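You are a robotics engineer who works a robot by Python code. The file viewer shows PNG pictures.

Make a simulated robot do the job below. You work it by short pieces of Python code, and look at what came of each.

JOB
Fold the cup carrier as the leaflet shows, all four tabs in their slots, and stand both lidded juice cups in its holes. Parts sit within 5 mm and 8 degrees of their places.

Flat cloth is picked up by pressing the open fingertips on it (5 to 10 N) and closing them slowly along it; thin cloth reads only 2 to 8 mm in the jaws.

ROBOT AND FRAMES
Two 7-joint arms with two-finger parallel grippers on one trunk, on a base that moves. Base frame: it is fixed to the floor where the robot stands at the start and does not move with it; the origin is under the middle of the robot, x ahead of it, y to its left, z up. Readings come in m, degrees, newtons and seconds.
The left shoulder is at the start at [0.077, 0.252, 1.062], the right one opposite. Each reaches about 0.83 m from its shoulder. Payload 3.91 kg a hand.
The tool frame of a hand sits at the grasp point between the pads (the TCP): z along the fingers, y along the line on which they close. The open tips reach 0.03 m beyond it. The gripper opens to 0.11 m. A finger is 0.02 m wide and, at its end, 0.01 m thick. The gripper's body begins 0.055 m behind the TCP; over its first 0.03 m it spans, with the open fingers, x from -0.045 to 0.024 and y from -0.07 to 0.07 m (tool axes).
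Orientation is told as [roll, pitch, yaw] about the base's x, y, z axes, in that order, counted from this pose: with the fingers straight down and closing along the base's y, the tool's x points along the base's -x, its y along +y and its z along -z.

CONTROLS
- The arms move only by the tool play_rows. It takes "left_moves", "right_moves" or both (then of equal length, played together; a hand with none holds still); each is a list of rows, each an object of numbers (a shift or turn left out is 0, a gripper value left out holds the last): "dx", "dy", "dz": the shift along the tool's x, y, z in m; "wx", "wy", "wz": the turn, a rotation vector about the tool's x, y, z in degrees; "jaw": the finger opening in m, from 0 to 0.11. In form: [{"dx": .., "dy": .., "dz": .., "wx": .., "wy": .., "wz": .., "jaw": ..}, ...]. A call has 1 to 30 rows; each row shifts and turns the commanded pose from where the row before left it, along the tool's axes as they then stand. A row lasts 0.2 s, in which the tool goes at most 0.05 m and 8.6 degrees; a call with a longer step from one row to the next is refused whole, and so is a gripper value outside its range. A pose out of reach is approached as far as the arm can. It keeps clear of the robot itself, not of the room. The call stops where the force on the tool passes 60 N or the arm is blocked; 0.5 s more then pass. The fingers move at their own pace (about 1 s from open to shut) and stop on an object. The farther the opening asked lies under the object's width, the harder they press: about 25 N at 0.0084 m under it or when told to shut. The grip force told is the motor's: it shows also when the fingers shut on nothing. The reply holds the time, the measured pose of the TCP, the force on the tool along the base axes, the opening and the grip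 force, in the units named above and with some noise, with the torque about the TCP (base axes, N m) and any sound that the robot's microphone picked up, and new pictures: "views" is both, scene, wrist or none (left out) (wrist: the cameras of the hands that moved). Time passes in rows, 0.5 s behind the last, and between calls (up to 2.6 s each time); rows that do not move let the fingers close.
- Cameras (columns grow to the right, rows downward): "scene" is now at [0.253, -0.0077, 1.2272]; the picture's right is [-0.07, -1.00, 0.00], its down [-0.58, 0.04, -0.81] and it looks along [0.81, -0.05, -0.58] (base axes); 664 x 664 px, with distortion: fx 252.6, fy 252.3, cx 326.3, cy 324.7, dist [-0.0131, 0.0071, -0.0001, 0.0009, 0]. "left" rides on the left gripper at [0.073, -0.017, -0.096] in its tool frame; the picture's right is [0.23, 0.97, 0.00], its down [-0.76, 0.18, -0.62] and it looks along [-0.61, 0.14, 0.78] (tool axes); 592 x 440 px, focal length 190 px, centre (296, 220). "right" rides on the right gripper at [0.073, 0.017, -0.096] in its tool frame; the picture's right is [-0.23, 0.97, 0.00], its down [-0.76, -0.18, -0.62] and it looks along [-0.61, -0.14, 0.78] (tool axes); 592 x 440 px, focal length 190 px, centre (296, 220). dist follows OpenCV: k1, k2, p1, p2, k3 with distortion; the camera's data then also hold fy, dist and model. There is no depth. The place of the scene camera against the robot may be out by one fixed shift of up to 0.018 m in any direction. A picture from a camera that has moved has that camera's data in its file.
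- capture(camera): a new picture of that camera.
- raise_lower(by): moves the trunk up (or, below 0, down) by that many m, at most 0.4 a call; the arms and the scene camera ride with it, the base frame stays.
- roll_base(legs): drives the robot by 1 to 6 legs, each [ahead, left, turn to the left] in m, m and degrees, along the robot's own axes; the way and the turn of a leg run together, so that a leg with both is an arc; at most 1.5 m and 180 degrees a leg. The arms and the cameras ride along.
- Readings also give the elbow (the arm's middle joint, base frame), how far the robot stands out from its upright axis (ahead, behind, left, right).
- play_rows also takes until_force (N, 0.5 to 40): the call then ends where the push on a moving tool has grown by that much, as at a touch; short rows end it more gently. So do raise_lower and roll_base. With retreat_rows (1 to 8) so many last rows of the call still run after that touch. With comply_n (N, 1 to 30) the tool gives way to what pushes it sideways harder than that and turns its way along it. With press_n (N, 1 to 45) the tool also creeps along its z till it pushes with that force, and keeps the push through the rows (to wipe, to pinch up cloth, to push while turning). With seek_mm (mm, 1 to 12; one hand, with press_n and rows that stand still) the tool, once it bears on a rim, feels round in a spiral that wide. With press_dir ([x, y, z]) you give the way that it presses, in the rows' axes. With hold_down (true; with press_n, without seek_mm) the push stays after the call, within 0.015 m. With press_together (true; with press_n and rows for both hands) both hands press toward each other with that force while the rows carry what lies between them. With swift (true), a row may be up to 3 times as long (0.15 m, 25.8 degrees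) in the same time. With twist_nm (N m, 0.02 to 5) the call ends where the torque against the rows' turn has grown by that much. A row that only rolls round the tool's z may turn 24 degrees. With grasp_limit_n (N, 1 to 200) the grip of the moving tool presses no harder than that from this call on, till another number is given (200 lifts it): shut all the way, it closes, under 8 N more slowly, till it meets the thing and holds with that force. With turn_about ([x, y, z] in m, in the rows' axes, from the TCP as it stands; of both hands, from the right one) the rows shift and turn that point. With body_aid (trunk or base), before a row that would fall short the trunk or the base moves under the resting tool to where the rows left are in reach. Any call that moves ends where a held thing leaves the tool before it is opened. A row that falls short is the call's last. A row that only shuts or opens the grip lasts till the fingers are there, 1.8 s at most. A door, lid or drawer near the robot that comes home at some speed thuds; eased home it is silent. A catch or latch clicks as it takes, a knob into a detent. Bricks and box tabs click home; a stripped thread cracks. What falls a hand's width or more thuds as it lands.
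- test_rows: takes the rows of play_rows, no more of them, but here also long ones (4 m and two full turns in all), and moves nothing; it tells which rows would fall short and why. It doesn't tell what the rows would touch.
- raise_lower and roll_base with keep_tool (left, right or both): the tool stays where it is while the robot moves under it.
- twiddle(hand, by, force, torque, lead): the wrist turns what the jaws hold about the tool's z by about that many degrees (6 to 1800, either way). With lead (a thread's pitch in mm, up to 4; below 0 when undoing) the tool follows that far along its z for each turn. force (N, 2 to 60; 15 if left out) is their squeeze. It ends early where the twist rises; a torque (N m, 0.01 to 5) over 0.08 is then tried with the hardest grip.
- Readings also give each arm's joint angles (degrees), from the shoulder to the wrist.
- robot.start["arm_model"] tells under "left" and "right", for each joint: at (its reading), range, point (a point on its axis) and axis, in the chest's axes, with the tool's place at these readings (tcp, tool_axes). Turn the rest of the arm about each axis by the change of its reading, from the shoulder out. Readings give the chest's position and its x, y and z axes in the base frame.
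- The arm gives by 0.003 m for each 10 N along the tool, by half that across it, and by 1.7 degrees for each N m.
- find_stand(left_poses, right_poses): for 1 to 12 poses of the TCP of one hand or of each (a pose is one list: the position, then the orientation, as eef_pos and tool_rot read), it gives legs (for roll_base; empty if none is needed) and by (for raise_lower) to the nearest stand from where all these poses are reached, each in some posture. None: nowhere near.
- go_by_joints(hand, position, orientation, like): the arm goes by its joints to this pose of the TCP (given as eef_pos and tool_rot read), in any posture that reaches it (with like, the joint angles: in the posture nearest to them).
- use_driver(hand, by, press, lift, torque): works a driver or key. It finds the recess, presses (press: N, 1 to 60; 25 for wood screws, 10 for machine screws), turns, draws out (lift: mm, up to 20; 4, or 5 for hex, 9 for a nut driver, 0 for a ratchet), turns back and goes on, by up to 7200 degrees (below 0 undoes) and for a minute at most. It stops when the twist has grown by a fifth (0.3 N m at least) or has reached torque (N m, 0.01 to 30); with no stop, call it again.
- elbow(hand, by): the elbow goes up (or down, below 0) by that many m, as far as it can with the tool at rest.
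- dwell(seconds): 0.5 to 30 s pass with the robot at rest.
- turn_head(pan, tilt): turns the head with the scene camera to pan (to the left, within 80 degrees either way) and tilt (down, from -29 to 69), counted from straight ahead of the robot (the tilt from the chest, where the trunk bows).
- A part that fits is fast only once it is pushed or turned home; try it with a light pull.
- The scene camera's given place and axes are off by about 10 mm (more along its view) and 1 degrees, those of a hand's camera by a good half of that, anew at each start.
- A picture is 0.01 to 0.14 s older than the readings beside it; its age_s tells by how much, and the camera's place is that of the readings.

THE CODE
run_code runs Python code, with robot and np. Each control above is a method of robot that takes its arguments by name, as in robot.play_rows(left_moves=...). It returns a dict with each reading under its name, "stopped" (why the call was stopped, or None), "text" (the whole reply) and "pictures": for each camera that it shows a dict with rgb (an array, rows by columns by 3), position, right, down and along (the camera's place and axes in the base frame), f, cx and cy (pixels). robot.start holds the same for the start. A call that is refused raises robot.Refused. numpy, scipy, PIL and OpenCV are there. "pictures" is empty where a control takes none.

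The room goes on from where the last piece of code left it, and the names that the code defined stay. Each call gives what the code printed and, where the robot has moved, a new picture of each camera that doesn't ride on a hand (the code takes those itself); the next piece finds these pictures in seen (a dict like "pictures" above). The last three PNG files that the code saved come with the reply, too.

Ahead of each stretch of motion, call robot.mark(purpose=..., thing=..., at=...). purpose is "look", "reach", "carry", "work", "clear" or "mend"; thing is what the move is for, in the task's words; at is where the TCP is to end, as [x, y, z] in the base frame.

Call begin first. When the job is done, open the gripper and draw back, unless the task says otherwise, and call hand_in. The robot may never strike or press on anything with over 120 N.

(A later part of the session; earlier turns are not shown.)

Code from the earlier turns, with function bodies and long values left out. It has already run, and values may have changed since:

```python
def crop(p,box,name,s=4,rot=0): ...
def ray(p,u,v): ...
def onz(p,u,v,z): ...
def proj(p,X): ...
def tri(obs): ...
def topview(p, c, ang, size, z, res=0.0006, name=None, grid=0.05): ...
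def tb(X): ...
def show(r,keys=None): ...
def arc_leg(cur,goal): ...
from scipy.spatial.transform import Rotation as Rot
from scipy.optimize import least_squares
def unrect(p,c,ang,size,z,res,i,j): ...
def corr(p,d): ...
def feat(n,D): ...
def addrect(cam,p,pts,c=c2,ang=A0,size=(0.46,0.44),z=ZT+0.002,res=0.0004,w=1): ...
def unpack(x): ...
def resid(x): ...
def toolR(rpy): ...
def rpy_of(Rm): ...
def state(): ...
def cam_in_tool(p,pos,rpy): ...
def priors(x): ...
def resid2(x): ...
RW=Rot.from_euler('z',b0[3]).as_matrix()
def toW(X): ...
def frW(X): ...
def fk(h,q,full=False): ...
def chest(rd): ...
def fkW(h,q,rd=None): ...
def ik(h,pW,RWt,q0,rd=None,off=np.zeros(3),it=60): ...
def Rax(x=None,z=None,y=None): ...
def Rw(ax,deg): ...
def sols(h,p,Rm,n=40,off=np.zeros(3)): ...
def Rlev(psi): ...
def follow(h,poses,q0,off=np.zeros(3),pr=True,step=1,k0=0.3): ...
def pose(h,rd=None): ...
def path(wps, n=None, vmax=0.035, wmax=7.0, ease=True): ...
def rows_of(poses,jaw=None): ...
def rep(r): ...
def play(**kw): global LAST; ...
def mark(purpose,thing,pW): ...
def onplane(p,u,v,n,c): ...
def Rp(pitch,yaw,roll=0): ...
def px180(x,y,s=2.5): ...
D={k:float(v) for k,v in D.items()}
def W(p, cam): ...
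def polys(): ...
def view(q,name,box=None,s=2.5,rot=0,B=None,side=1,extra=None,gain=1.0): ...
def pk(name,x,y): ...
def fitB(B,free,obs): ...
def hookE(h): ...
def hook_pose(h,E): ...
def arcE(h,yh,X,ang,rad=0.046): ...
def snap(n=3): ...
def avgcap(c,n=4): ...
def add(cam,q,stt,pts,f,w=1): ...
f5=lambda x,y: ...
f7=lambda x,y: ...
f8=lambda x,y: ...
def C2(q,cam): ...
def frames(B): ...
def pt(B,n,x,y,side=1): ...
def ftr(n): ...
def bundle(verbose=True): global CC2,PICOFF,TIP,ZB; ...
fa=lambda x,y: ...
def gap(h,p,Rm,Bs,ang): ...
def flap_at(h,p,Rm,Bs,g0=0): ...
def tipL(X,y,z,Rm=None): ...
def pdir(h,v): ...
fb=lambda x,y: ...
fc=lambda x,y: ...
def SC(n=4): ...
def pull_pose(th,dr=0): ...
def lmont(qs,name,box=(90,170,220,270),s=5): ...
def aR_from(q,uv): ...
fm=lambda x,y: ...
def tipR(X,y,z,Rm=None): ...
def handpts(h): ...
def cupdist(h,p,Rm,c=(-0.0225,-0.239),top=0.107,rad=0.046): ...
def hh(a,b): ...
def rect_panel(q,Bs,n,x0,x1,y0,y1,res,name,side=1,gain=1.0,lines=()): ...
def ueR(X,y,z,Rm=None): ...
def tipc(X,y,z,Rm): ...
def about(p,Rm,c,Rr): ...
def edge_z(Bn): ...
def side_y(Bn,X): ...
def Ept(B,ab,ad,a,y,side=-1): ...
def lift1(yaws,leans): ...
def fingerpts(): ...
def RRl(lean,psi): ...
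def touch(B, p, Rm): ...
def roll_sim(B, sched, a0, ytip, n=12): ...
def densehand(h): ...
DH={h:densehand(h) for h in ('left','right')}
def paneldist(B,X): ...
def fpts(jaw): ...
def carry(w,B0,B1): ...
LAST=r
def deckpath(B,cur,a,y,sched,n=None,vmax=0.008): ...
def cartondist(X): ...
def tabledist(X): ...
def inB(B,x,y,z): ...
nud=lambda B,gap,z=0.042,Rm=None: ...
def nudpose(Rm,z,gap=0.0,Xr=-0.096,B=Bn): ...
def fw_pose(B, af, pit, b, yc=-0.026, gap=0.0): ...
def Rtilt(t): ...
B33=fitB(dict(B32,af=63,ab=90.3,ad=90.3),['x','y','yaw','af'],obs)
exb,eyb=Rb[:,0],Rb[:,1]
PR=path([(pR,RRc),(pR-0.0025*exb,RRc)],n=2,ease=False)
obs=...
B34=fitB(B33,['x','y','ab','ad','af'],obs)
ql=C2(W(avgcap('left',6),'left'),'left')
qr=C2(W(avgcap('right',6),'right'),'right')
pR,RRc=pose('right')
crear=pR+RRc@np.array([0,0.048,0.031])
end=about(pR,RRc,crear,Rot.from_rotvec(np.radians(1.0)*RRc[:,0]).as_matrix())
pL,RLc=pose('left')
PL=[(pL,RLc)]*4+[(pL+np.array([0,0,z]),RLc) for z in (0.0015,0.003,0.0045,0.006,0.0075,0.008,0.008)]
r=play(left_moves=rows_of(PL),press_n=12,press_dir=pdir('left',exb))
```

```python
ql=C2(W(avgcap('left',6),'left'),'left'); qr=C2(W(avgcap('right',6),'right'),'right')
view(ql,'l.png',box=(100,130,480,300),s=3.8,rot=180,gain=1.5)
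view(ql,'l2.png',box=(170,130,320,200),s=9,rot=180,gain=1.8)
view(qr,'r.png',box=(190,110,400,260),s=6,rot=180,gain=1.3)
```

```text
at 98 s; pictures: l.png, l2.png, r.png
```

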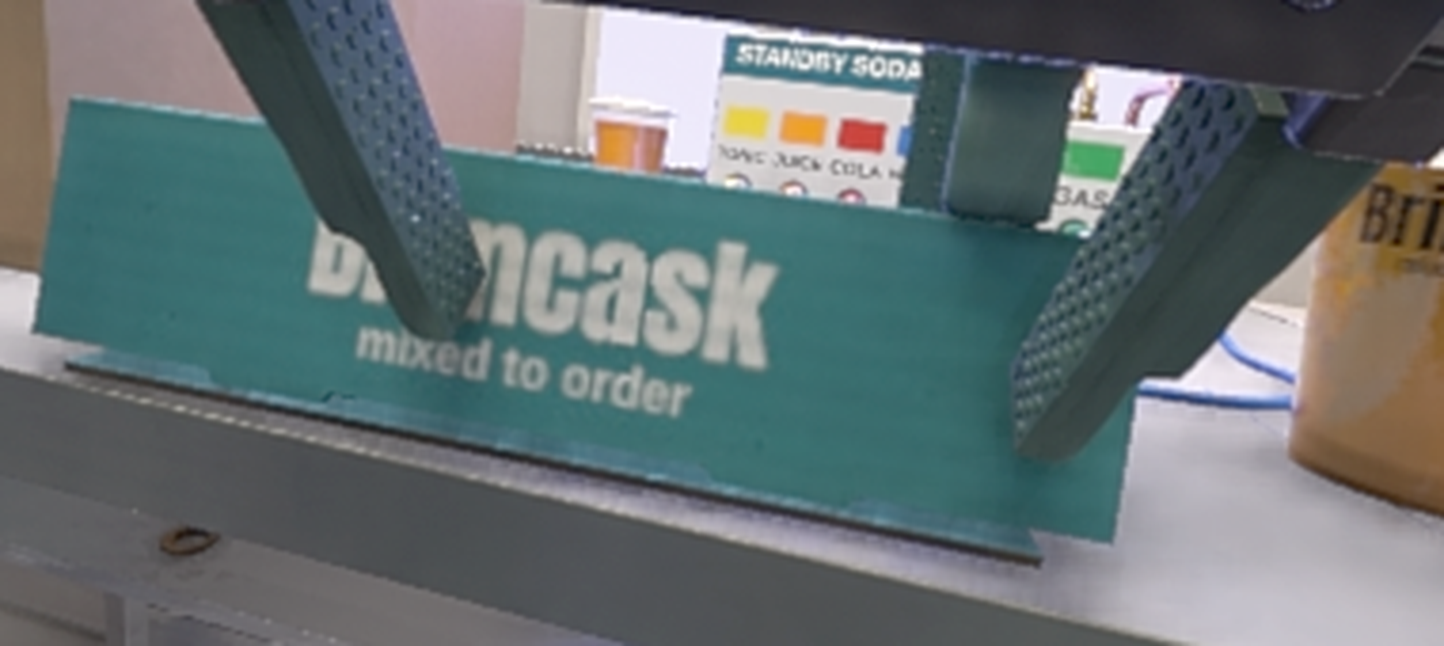

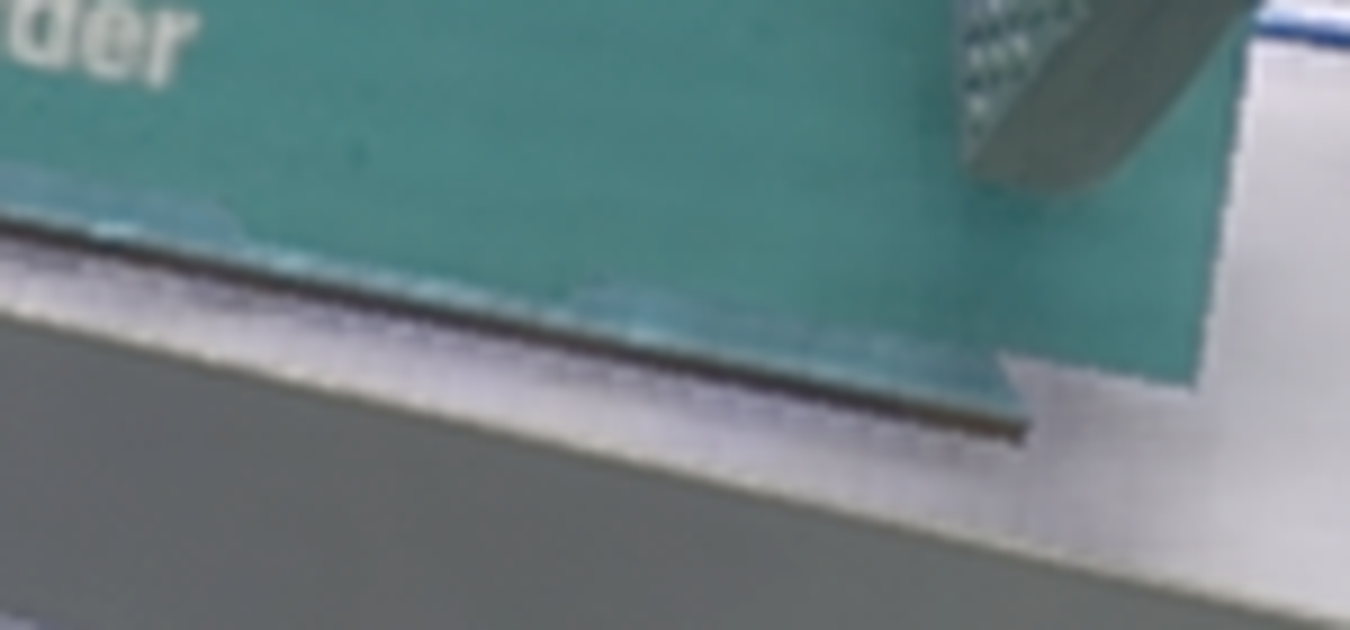

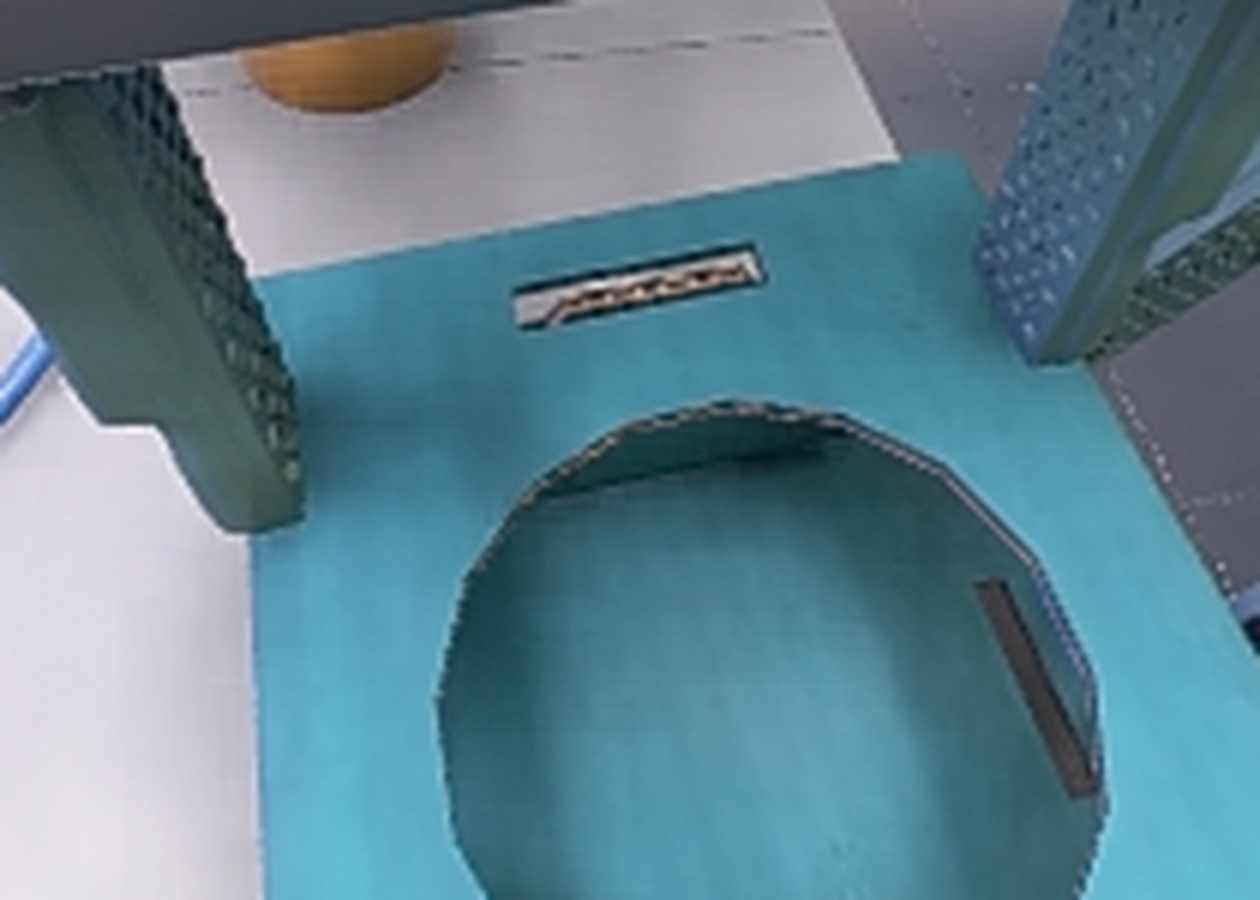

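```python
obs=[(qr,ftr('dfR-'),pk('r.png',958,149)),(qr,ftr('slotR'),pk('r.png',1042,688)),(ql,ftr('dfL-'),pk('l.png',70,99)),(ql,ftr('farL-'),pk('l.png',33,330)),(ql,ftr('farR-'),pk('l.png',1113,541)),(ql,ftr('FR'),pk('l.png',1041,557)),(ql,ftr('FL'),pk('l.png',65,362))]
B35=fitB(dict(B34,af=85,ad=89),['x','y','yaw','ab','ad','af'],obs)
o,F=frames(B35)['base']
for sd in (1,-1): print('tab tip in base',(F.T@(pt(B35,'front',D['Lf']+0.0047,-0.06,sd)-o)).round(4))
pL,RLc=pose('left'); o,F=frames(B35)['front']
for s_ in (1,-1): print('tip on wall',(F.T@(pL+RLc@np.array([-0.01,s_*0.06,0.031])-o)).round(4))
view(ql,'l.png',box=(100,130,480,300),s=3.8,rot=180,gain=1.5,B=B35,side=-1)
```

```text
res [-0.7 -0.5  2.   0.6 -0.8  1.   0.5 -0.6  1.  -0.   0.3 -1.8  0.1 -1.6]
{'x': -0.0192, 'y': 0.0104, 'yaw': 2.6294, 'aL': 88.7, 'aR': 92.4838, 'ab': 86.5829, 'ad': 91.7379, 'af': 80.1744, 'z': -0.003, 'pitch': 0, 'roll': 0}
tab tip in base [-0.1173 -0.06    0.0024]
tab tip in base [-0.1196 -0.06    0.0029]
tip on wall [ 0.0249  0.0147 -0.0002]
tip on wall [ 0.0267 -0.1053 -0.0005]
at 98 s; pictures: l.png
```

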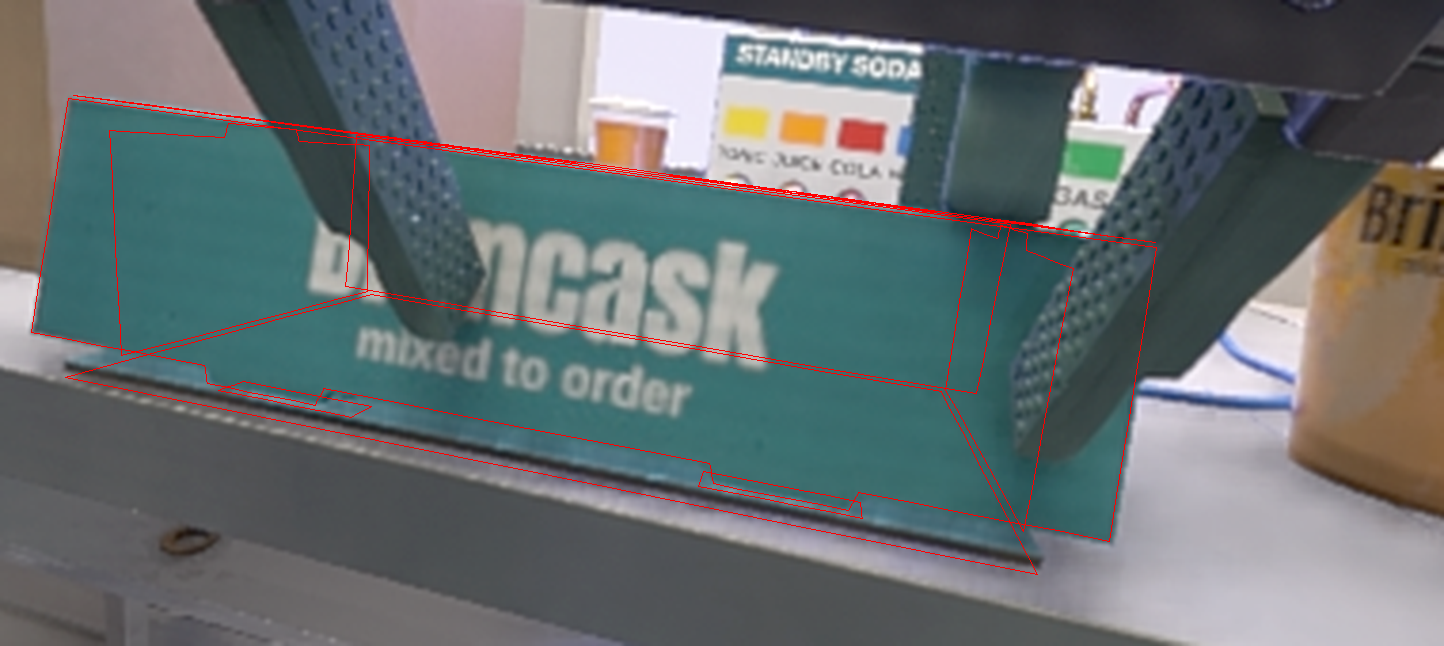

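```python
pL,RLc=pose('left')
PL=[(pL,RLc)]*6+[(pL+np.array([0,0,z]),RLc) for z in (-0.0015,-0.003,-0.005,-0.007,-0.008,-0.008)]
mark('work','front wall of the cup carrier, tabs into the base slots',pL+0.005*exb+np.array([0,0,-0.008]))
r=play(left_moves=rows_of(PL),press_n=12,press_dir=pdir('left',exb),hold_down=True)
print([l for l in r['text'].split('\n') if 'press' in l or 'sound' in l or 'click' in l or 'stop' in l])
ql=C2(W(avgcap('left',6),'left'),'left'); qr=C2(W(avgcap('right',6),'right'),'right')
view(ql,'l.png',box=(100,130,480,300),s=3.8,rot=180,gain=1.5)
view(ql,'l2.png',box=(170,130,320,210),s=9,rot=180,gain=1.8)
view(qr,'r.png',box=(190,110,400,260),s=6,rot=180,gain=1.3)
```

```text
t=100.1 stopped=None
 left: p=[-0.1522 -0.043   0.0472] rpy=[  0.7 -40.2   1.6] F=[-11.5  -1.2   0.7] T=[-0.04  0.22 -0.46] jaw=0.1098 g=0.0 q=[ 107    1 -114  116 -140   93  -56]
 right: p=[-0.0651 -0.0864  0.0929] rpy=[ -2.    0.  -88.2] F=[ 4.5  0.2 15.3] T=[ 0.04 -0.88 -0.06] jaw=0.0949 g=2.4 q=[ 113   24 -102   97  -88   79  -18] ["left joints allow a turn about the tool's z of: [100.0, -250.0]", 'heard: click, click']
['left_still pressing with: 12', 'right_still pressing with: 16', 'heard: click, click']
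at 100 s; pictures: scene, l.png, l2.png, r.png
```

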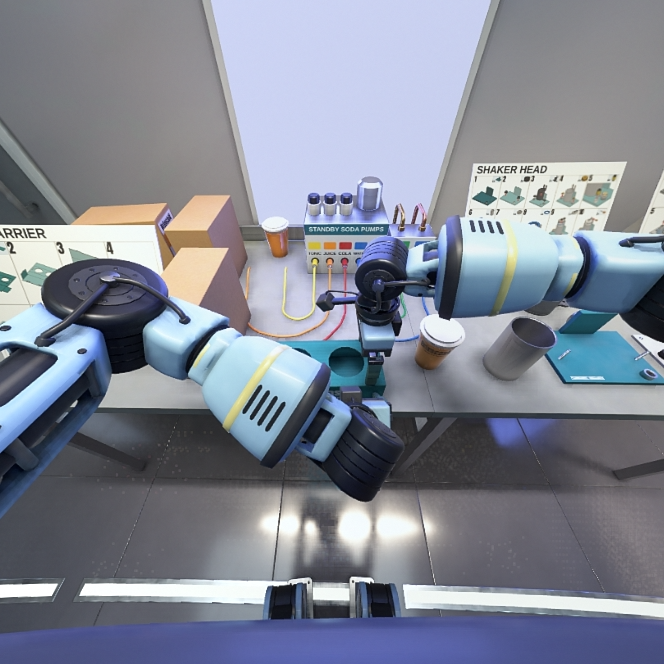

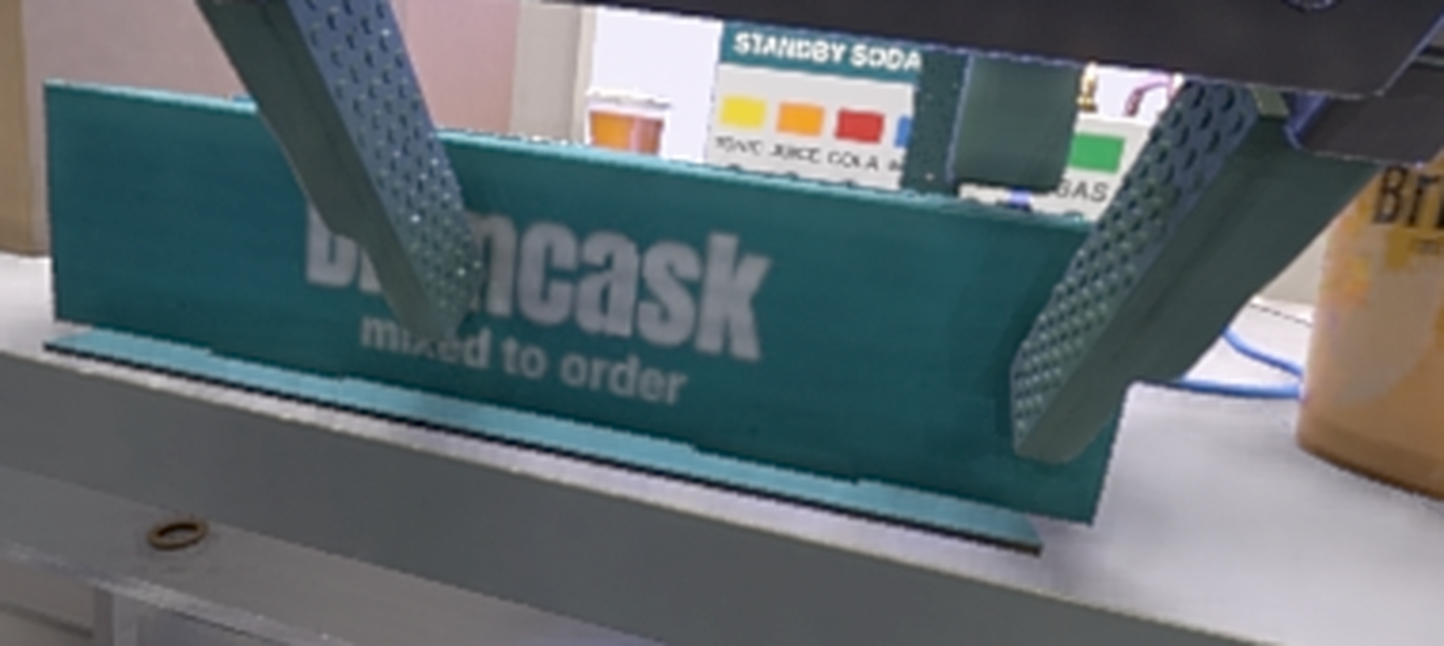

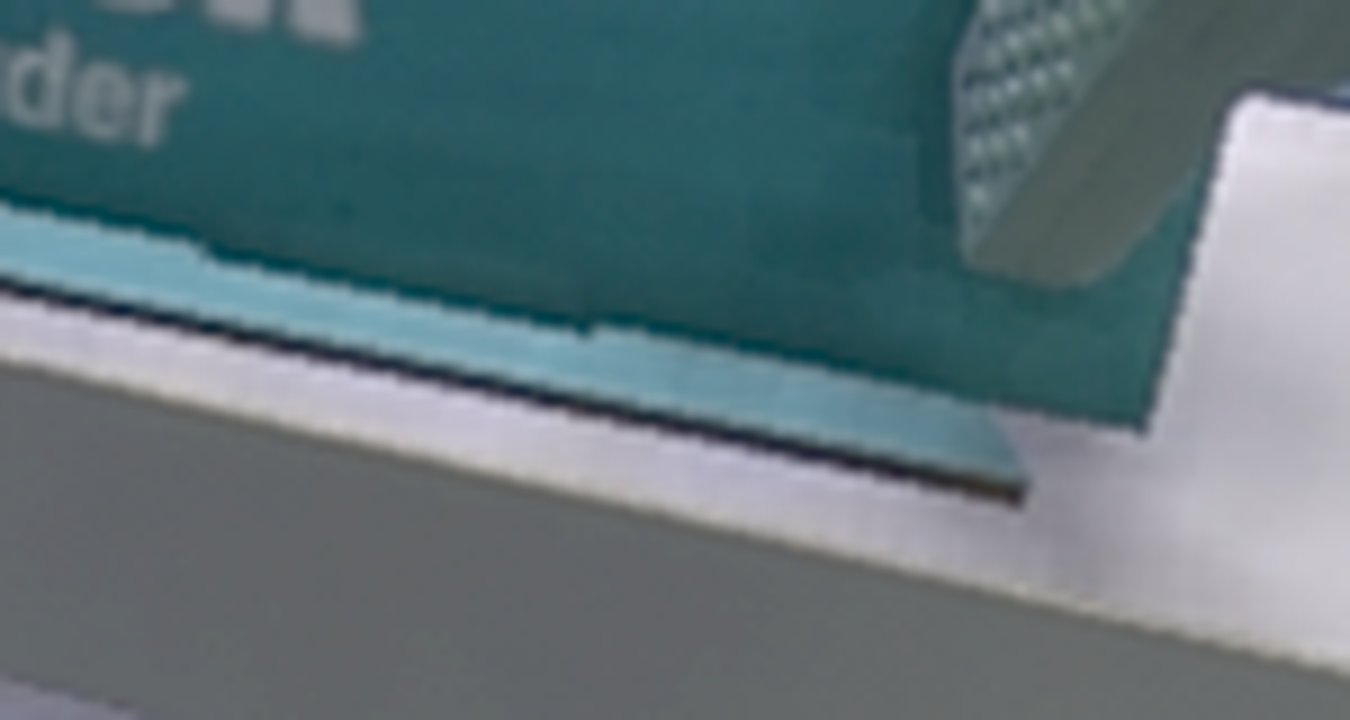

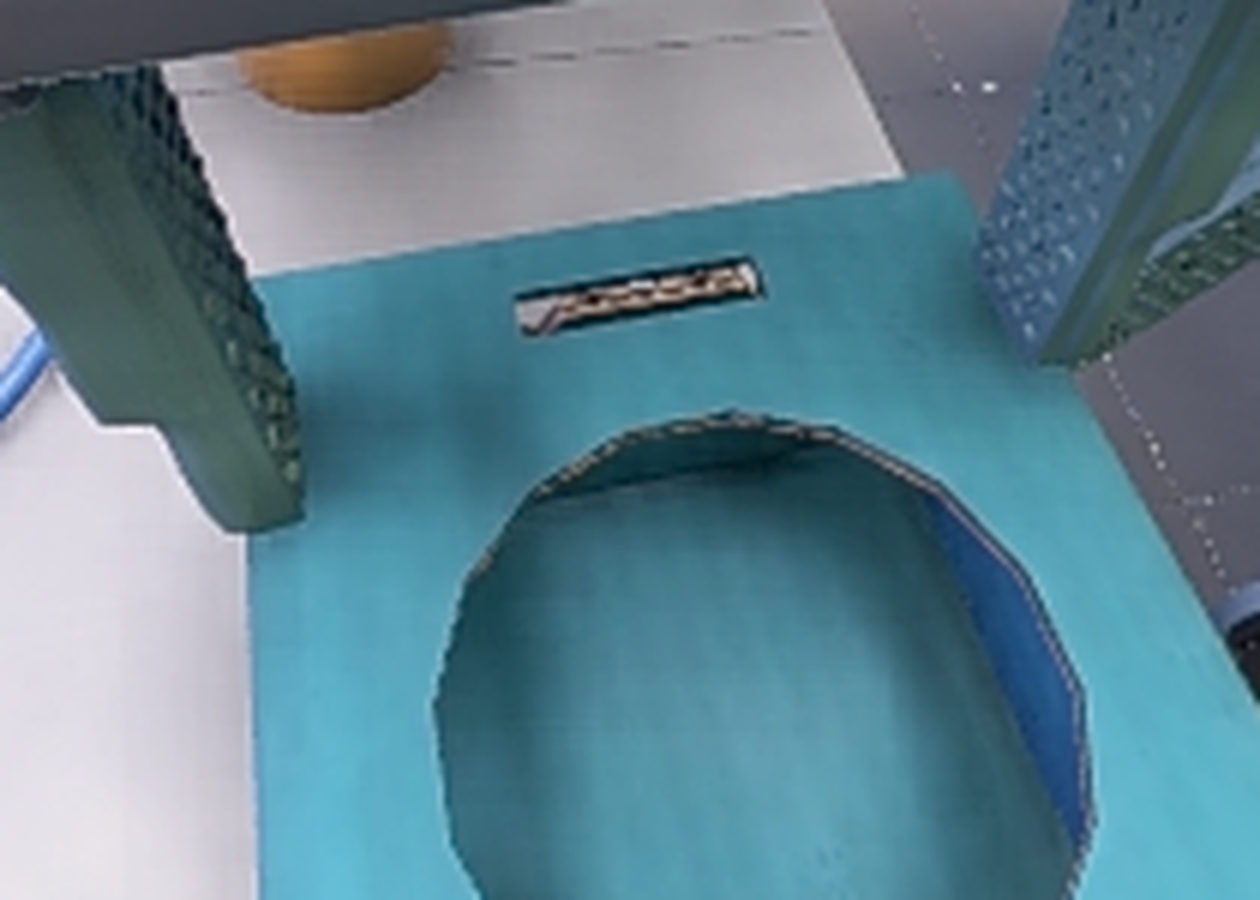

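```python
pL,RLc=pose('left'); pR,RRc=pose('right')
cL=(pL+np.array([0.003,0,-0.0005]),Rw('z',0.8)@RLc)
cR=about(pR+np.array([0,0,-0.005]),RRc,pR,Rot.from_rotvec(np.radians(2.0)*RRc[:,0]).as_matrix())
wl=[cL,(cL[0]+np.array([-0.022,0.002,0.012]),Rp(39,1)),(np.array([-0.185,0.0,0.13]),Rp(33,-3)),(np.array([-0.15,0.07,0.225]),Rp(30,-6)),(np.array([-0.095,0.15,0.265]),Rp(30,-6))]
PL=path(wl,n=12)
RC1=RRl(0,0)
wr=[cR,(cR[0]+np.array([0.003,-0.008,0.030]),RRl(0,1)),(np.array([-0.048,-0.15,0.155]),RC1),(np.array([-0.0225,-0.239,0.155]),RC1)]
PR=[cR,cR]+path(wr,n=10)
print([round(hh(a,b),3) for a,b in zip(PL,PR)])
print([cartondist(w[0]+np.r_[DH['left'],fpts(0.11)]@w[1].T) for w in PL])
def cupd(X,c=(-0.0225,-0.239),top=0.107,rad=0.047):
    dr=np.hypot(X[:,0]-c[0],X[:,1]-c[1])-rad; dz=X[:,2]-top
    return round(float(np.min(np.where((dr<0)&(dz<0),np.maximum(dr,dz),np.hypot(np.maximum(dr,0),np.maximum(dz,0))))),3)
print([cupd(w[0]+np.r_[DH['right'],fpts(0.11)]@w[1].T) for w in PR])
rl=rows_of(PL,0.11); rr=[{}]+rows_of(PR[1:],[None,None,None]+[0.11]*8)
t=robot.test_rows(left_moves=rl,right_moves=rr)['text']; print(t)
Q=follow('left',PL,LAST['left_joint angles'],step=2)
```

```text
[np.float64(0.024), np.float64(0.033), np.float64(0.038), np.float64(0.046), np.float64(0.049), np.float64(0.054), np.float64(0.075), np.float64(0.103), np.float64(0.114), np.float64(0.138), np.float64(0.169), np.float64(0.199), np.float64(0.227)]
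[0.185, 0.189, 0.187, 0.176, 0.161, 0.145, 0.125, 0.102, 0.078, 0.057, 0.043, 0.033, 0.035]
[0.07, 0.07, 0.07, 0.077, 0.085, 0.078, 0.061, 0.043, 0.029, 0.02, 0.017, 0.017, 0.019]
every row is in reach
0 [ 108.   -0. -115.  115. -138.   92.  -54.] 0.0001 [-0.17  0.22  0.31]
2 [ 113.    1. -114.  122. -133.   91.  -52.] 0.0001 [-0.17  0.22  0.34]
4 [ 121.    9. -109.  131. -124.   87.  -57.] 0.0 [-0.17  0.27  0.39]
6 [ 128.   19. -104.  135. -114.   84.  -67.] 0.0 [-0.19  0.32  0.43]
8 [ 132.   30.  -99.  134. -107.   82.  -81.] 0.0 [-0.22  0.38  0.44]
10 [ 132.   39.  -96.  132. -104.   82.  -93.] 0.0 [-0.25  0.43  0.44]
12 [ 131.   46.  -94.  129. -102.   82. -103.] 0.0 [-0.27  0.46  0.43]
at 100 s; pictures: scene
```

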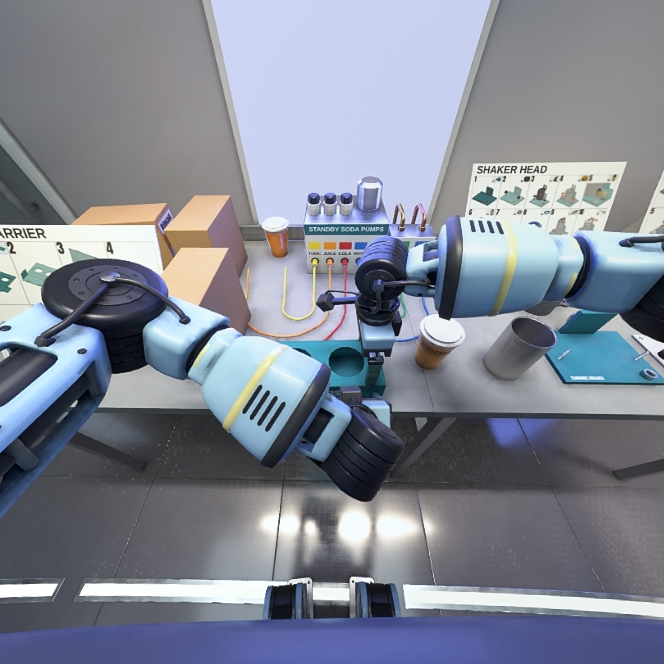

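```python
mark('reach','near juice cup',PR[-1][0])
r=play(left_moves=rl,right_moves=rr); CL=PL[-1]; CR=PR[-1]
ql=C2(W(avgcap('left',6),'left'),'left'); qr=C2(W(avgcap('right',6),'right'),'right'); qs=SC(6)
Bg=dict(B35,ab=89,ad=91,af=90,aL=90)
view(qs,'s.png',box=(220,280,500,460),s=5,B=None)
view(ql,'l.png',s=2.5,rot=180)
view(qr,'r.png',s=2.5,rot=180)
```

```text
t=103.1 stopped=None
 left: p=[-0.0966  0.1525  0.2658] rpy=[  0.1 -30.8  -5.9] F=[-0.1  0.6 -0.1] T=[-0.01  0.02 -0.01] jaw=0.1098 g=0.1 q=[ 127   47  -90  130 -104   85 -103]
 right: p=[-0.0252 -0.2401  0.1526] rpy=[ -0.2  -0.2 -89.8] F=[ 0.7 -0.4  0.7] T=[-0.04 -0.01  0.02] jaw=0.1098 g=0.0 q=[ 119   44 -100   98  -85   85  -35] ["left joints allow a turn about the tool's z of: [70.0, -280.0]", "right joints allow a turn about the tool's z of: [210.0, -130.0]"]
at 103 s; pictures: scene, s.png, l.png, r.png
```

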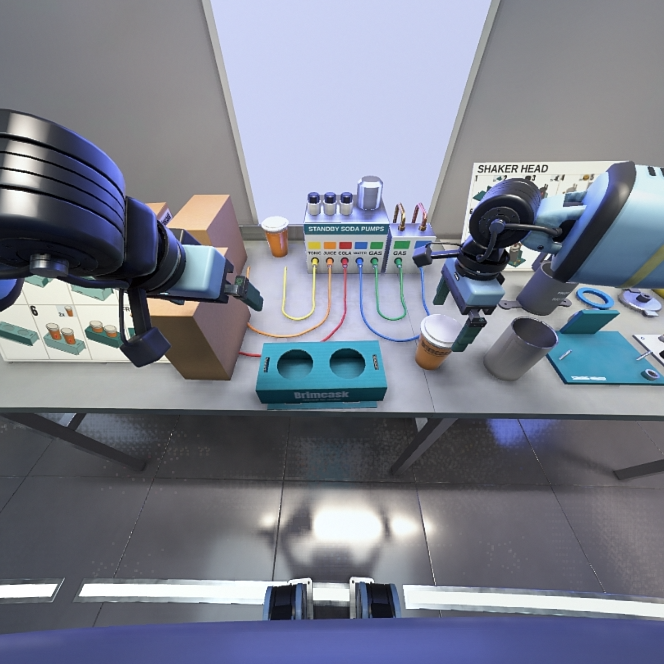

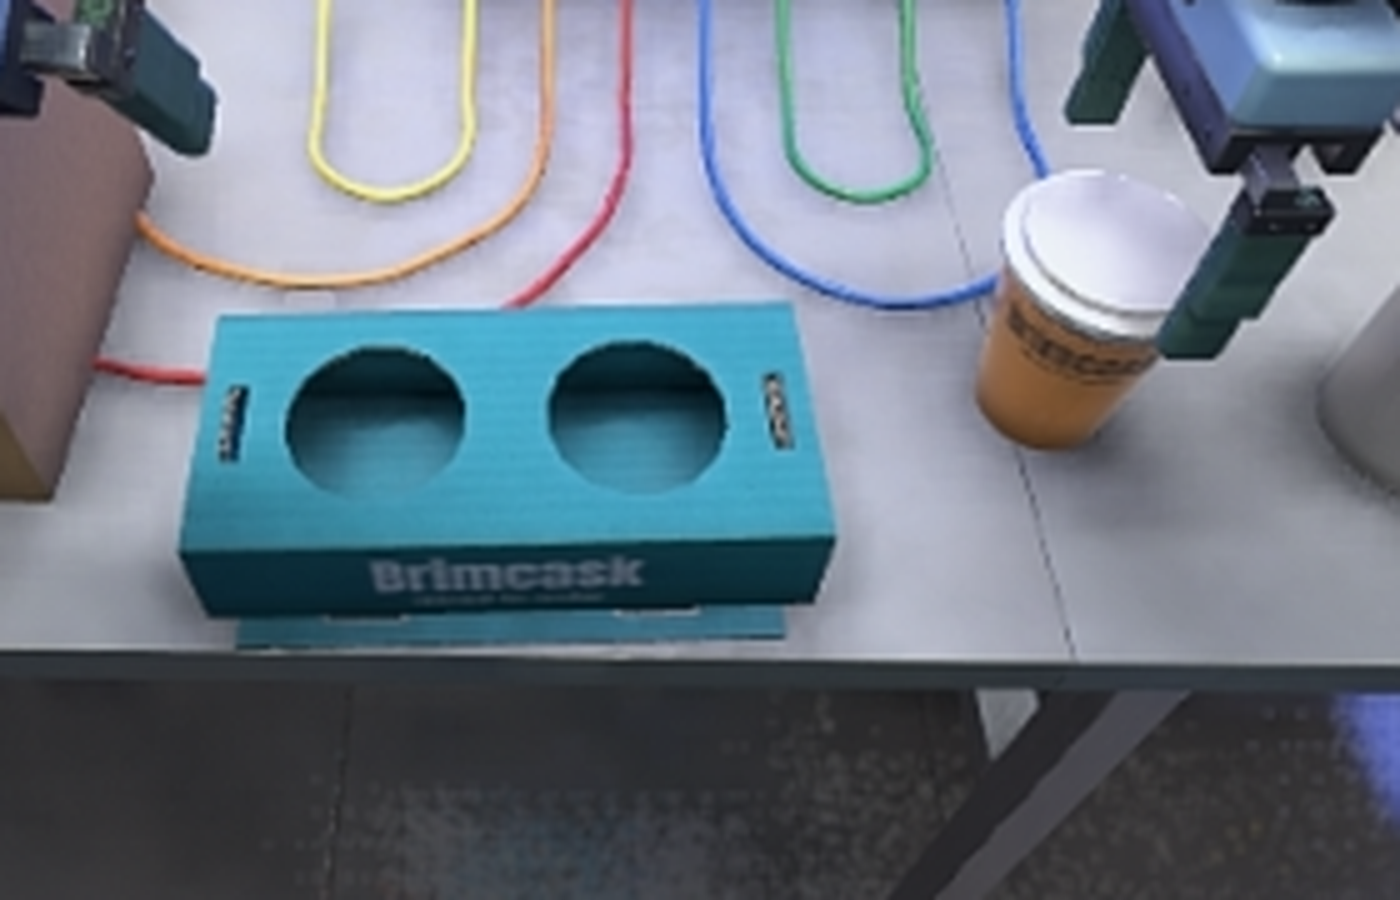

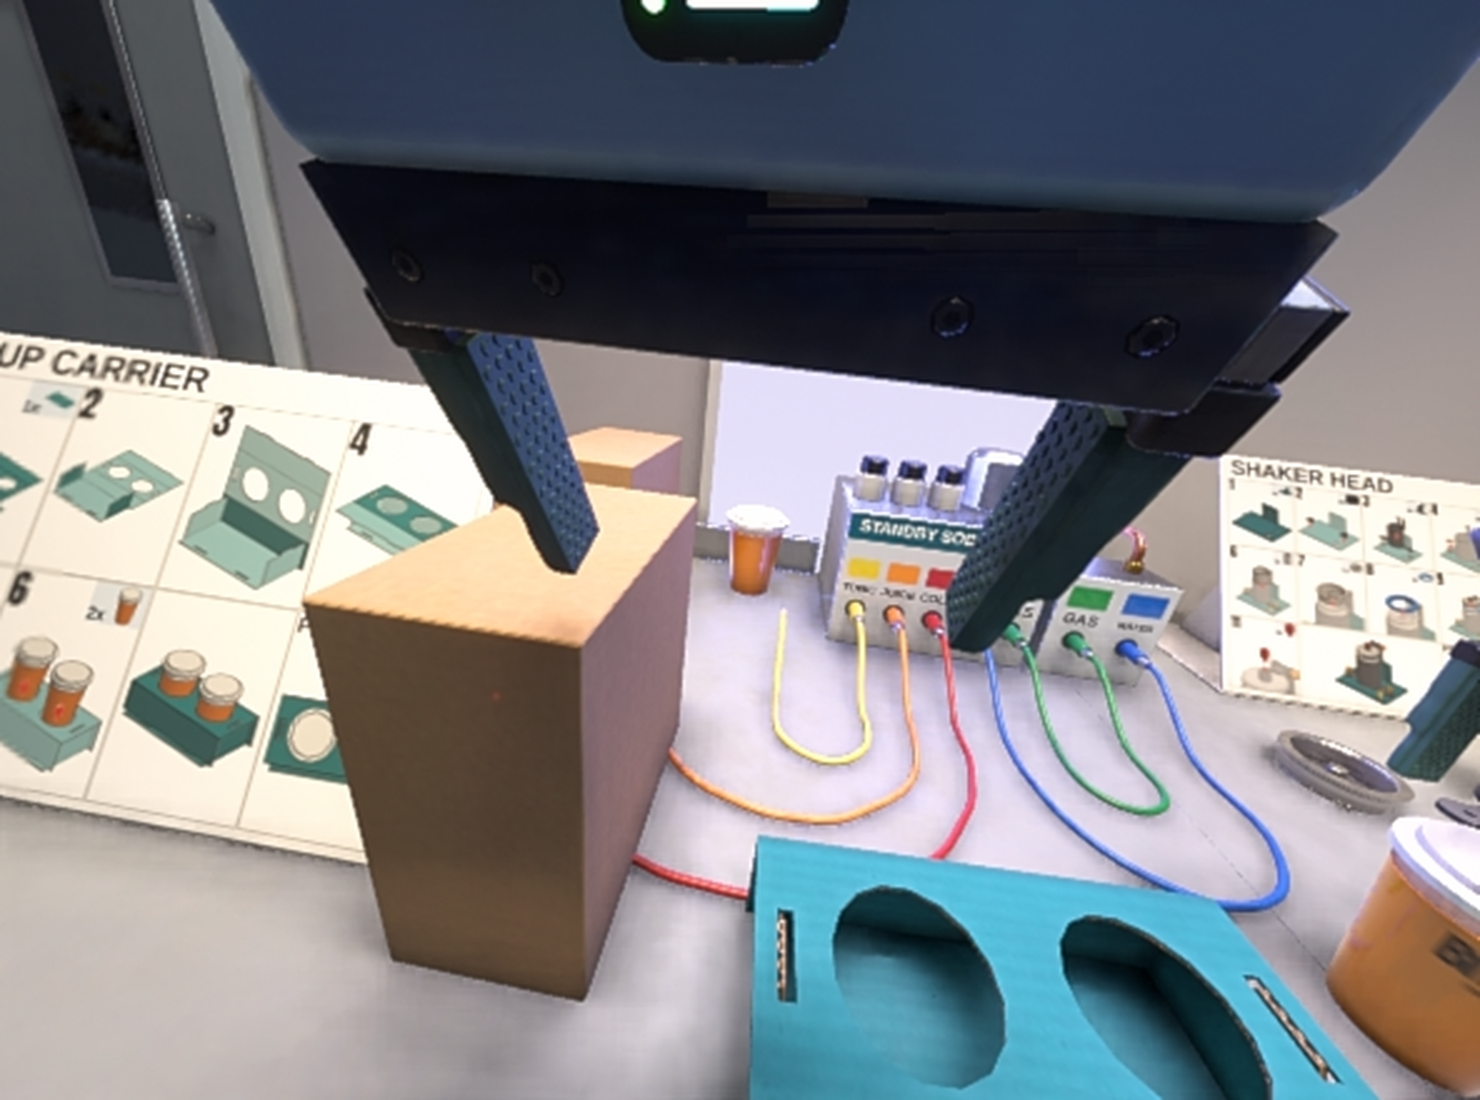

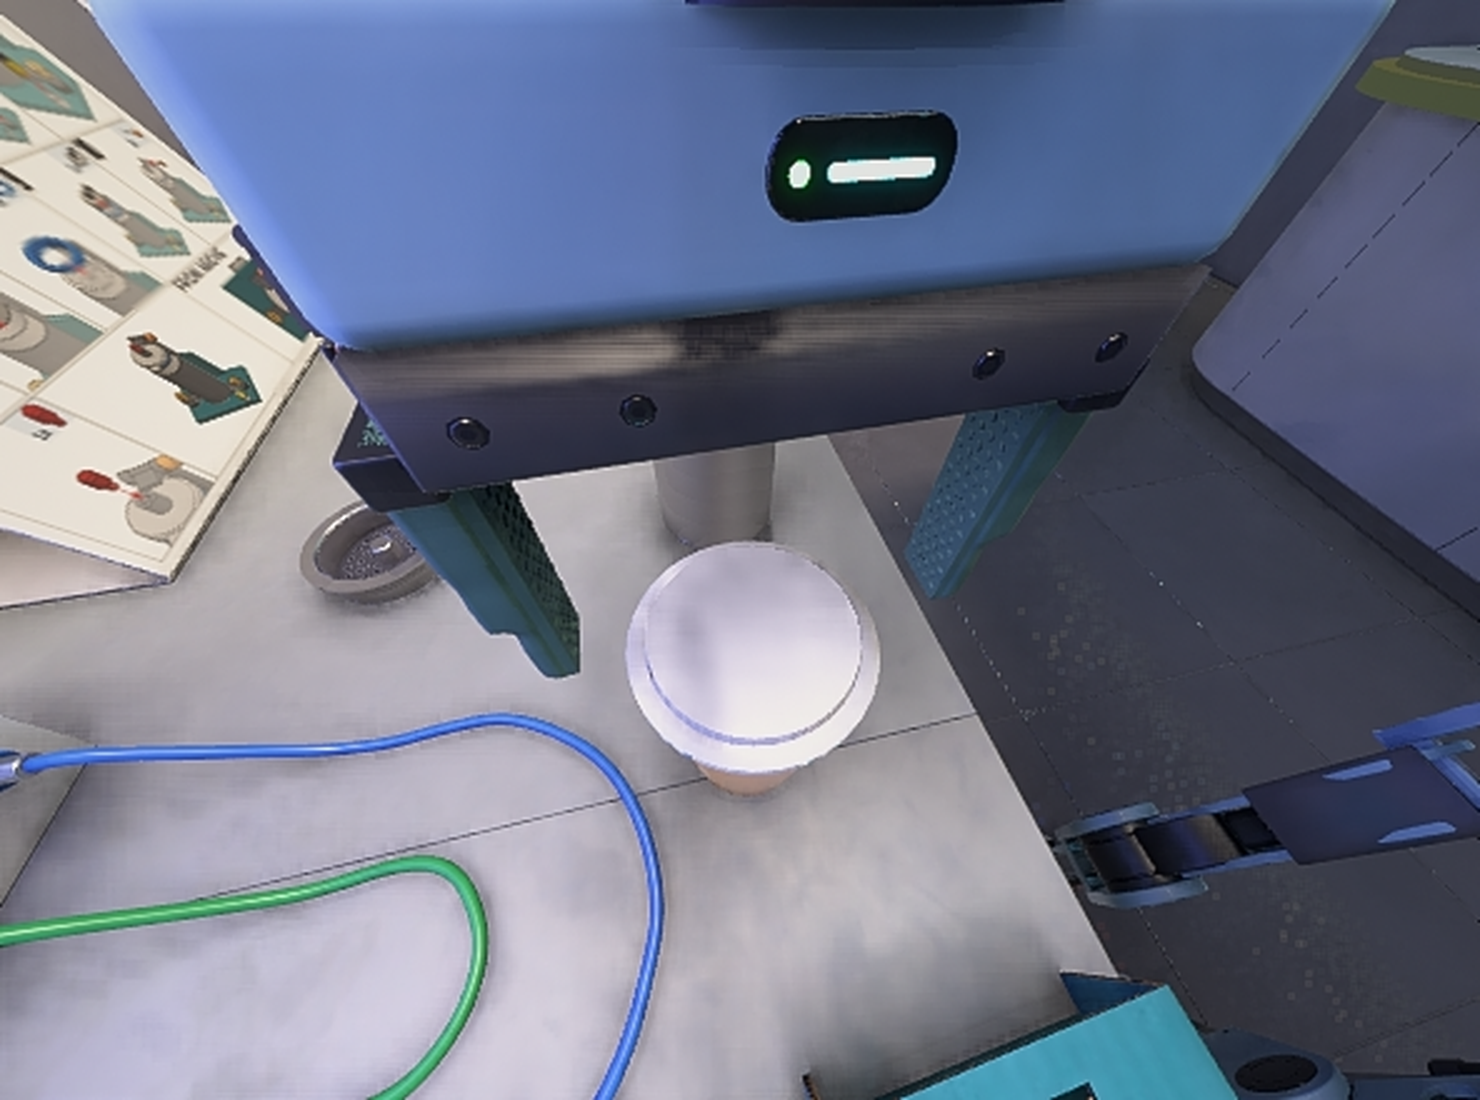

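```python
def circ_res(q,c,r,uvs):
    a=np.linspace(0,2*np.pi,720); U=proj(q,np.c_[c[0]+r*np.cos(a),c[1]+r*np.sin(a),np.full_like(a,c[2])]); m=U.mean(0); out=[]
    for uv in uvs:
        d=np.linalg.norm(U-uv,axis=1); i=d.argmin(); t=U[(i+1)%719]-U[i-1]; n=np.array([t[1],-t[0]])/np.linalg.norm(t)
        if n@(U[i]-m)<0: n=-n
        out.append(n@(uv-U[i]))
    return np.array(out)
topR=[px180(*p_) for p_ in [(752,542),(861,635),(755,737),(645,640),(672,573),(830,568),(836,705),(675,707)]]
rimR=[px180(*p_) for p_ in [(626,657),(879,650),(755,772),(660,735),(850,730)]]
topS=[pk('s.png',*p_) for p_ in [(1023,215),(1090,172),(1140,310),(1060,280),(1165,192)]]
rimS=[pk('s.png',*p_) for p_ in [(1002,235),(1130,335),(1040,297)]]
f=lambda v:np.r_[circ_res(qr,(v[0],v[1],v[2]),v[3],topR),circ_res(qr,(v[0],v[1],v[4]),v[5],rimR),0.5*circ_res(qs,(v[0],v[1],v[2]),v[3],topS),0.5*circ_res(qs,(v[0],v[1],v[4]),v[5],rimS),(v[2]-0.106)*500]
s=least_squares(f,[-0.0225,-0.239,0.106,0.035,0.098,0.042],x_scale=0.001,diff_step=1e-3); print(s.x.round(4),s.fun.round(1)); cup1=s.x
obs=[(ql,ftr('bdL-'),px180(758,835)),(ql,ftr('bdR-'),px180(1217,898)),(ql,ftr('dslotL-'),px180(787,954)),(ql,ftr('dslotR-'),px180(1293,1027)),
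     (qr,ftr('dfR-'),px180(1168,986)),(qr,ftr('farR-'),px180(1063,972))]
B36=fitB(dict(Bg,ab=90,ad=90,af=90.5),['x','y','yaw'],obs)
obs2=[(qs,ftr('bdL-'),pk('s.png',218,316)),(qs,ftr('bdR-'),pk('s.png',791,303)),(qs,ftr('dfL-'),pk('s.png',179,551)),(qs,ftr('dfR-'),pk('s.png',836,537))]
B36s=fitB(B36,['x','y','yaw'],obs2)
for B_ in (B36,B36s): print(pt(B_,*ftr('holeR-')).round(4),pt(B_,*ftr('holeL-')).round(4))
view(ql,'l.png',box=(30,0,310,120),s=5,rot=180,B=B36,side=-1)
```

```text
[-0.0216 -0.2416  0.1077  0.0375  0.0996  0.045 ] [ 0.  -0.5 -0.  -0.6 -0.2  1.2  0.   0.2 -0.2  0.   0.3  0.5 -0.4  0.3  0.1 -0.5 -0.2 -0.1 -0.1 -0.7 -0.5  0.8]
res [-1.4 -0.1  2.2  0.8 -1.1  0.  -0.5  1.2 -1.3  0.6 -1.3  0.5]
{'x': -0.0177, 'y': 0.0072, 'yaw': 2.061, 'aL': 90, 'aR': 92.4838, 'ab': 90, 'ad': 90, 'af': 90.5, 'z': -0.003, 'pitch': 0, 'roll': 0}
res [ 0.1  0.1  0.1  0.1 -0.5 -0.   0.4 -0.3]
{'x': -0.0219, 'y': 0.0071, 'yaw': 1.9008, 'aL': 90, 'aR': 92.4838, 'ab': 90, 'ad': 90, 'af': 90.5, 'z': -0.003, 'pitch': 0, 'roll': 0}
[-0.0711 -0.0475  0.06  ] [-0.0749  0.0579  0.06  ]
[-0.0754 -0.0475  0.06  ] [-0.0789  0.058   0.06  ]
at 103 s; pictures: l.png
```

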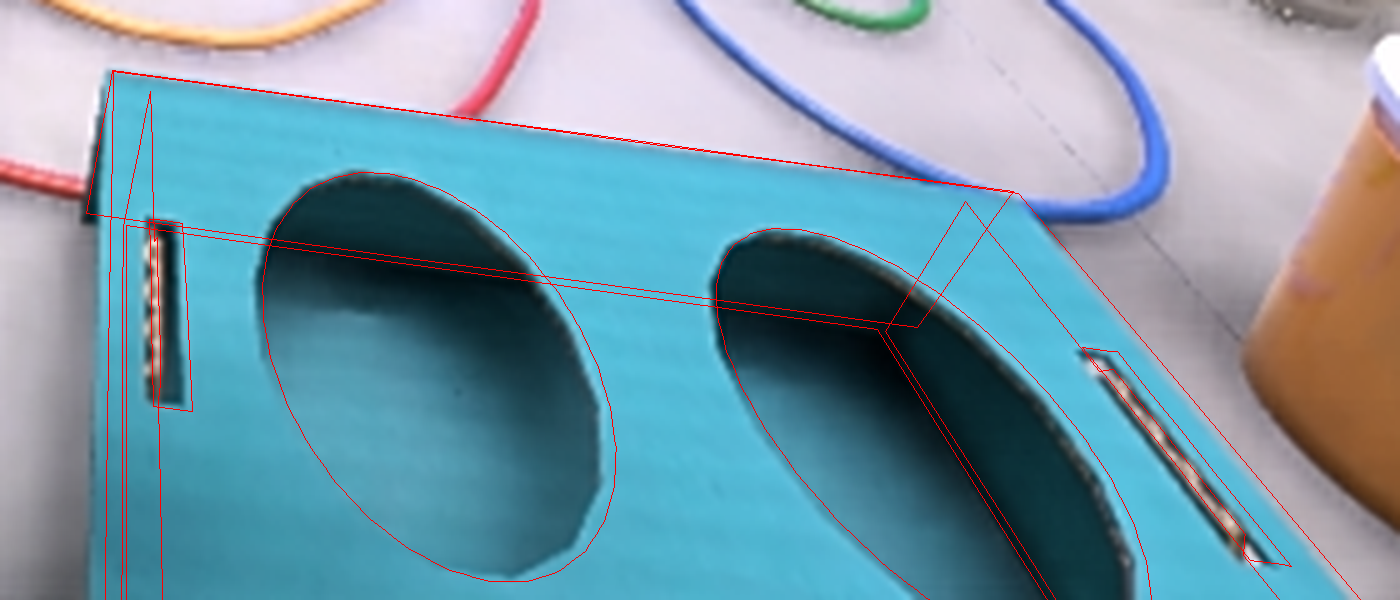

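```python
pR,RRc=pose('right')
g=(np.array([-0.0216,-0.2412,0.106]),RC1)
PR=path([(pR,RRc),g],n=4)
mark('reach','near juice cup',g[0])
r=play(right_moves=rows_of(PR,0.11)+[dict(jaw=0.0)],grasp_limit_n=15); CR=PR[-1]
qr=C2(W(avgcap('right',4),'right'),'right'); view(qr,'r.png',s=2,rot=180)
```

```text
t=105.5 stopped=None
 left: p=[-0.0968  0.1524  0.2655] rpy=[  0.2 -30.8  -5.9] F=[ 0.1  0.3 -0.6] T=[ 0.03  0.03 -0.02] jaw=0.1098 g=0.0 q=[ 127   46  -90  130 -104   85 -103]
 right: p=[-0.0223 -0.2418  0.1045] rpy=[ -0.3  -0.3 -90.2] F=[ 0.8 -0.3 -0.1] T=[-0.01  0.02 -0.01] jaw=0.0861 g=15.0 q=[ 114   44 -102   97  -89   80  -35] ["right joints allow a turn about the tool's z of: [200.0, -130.0]"]
at 106 s; pictures: scene, r.png
```

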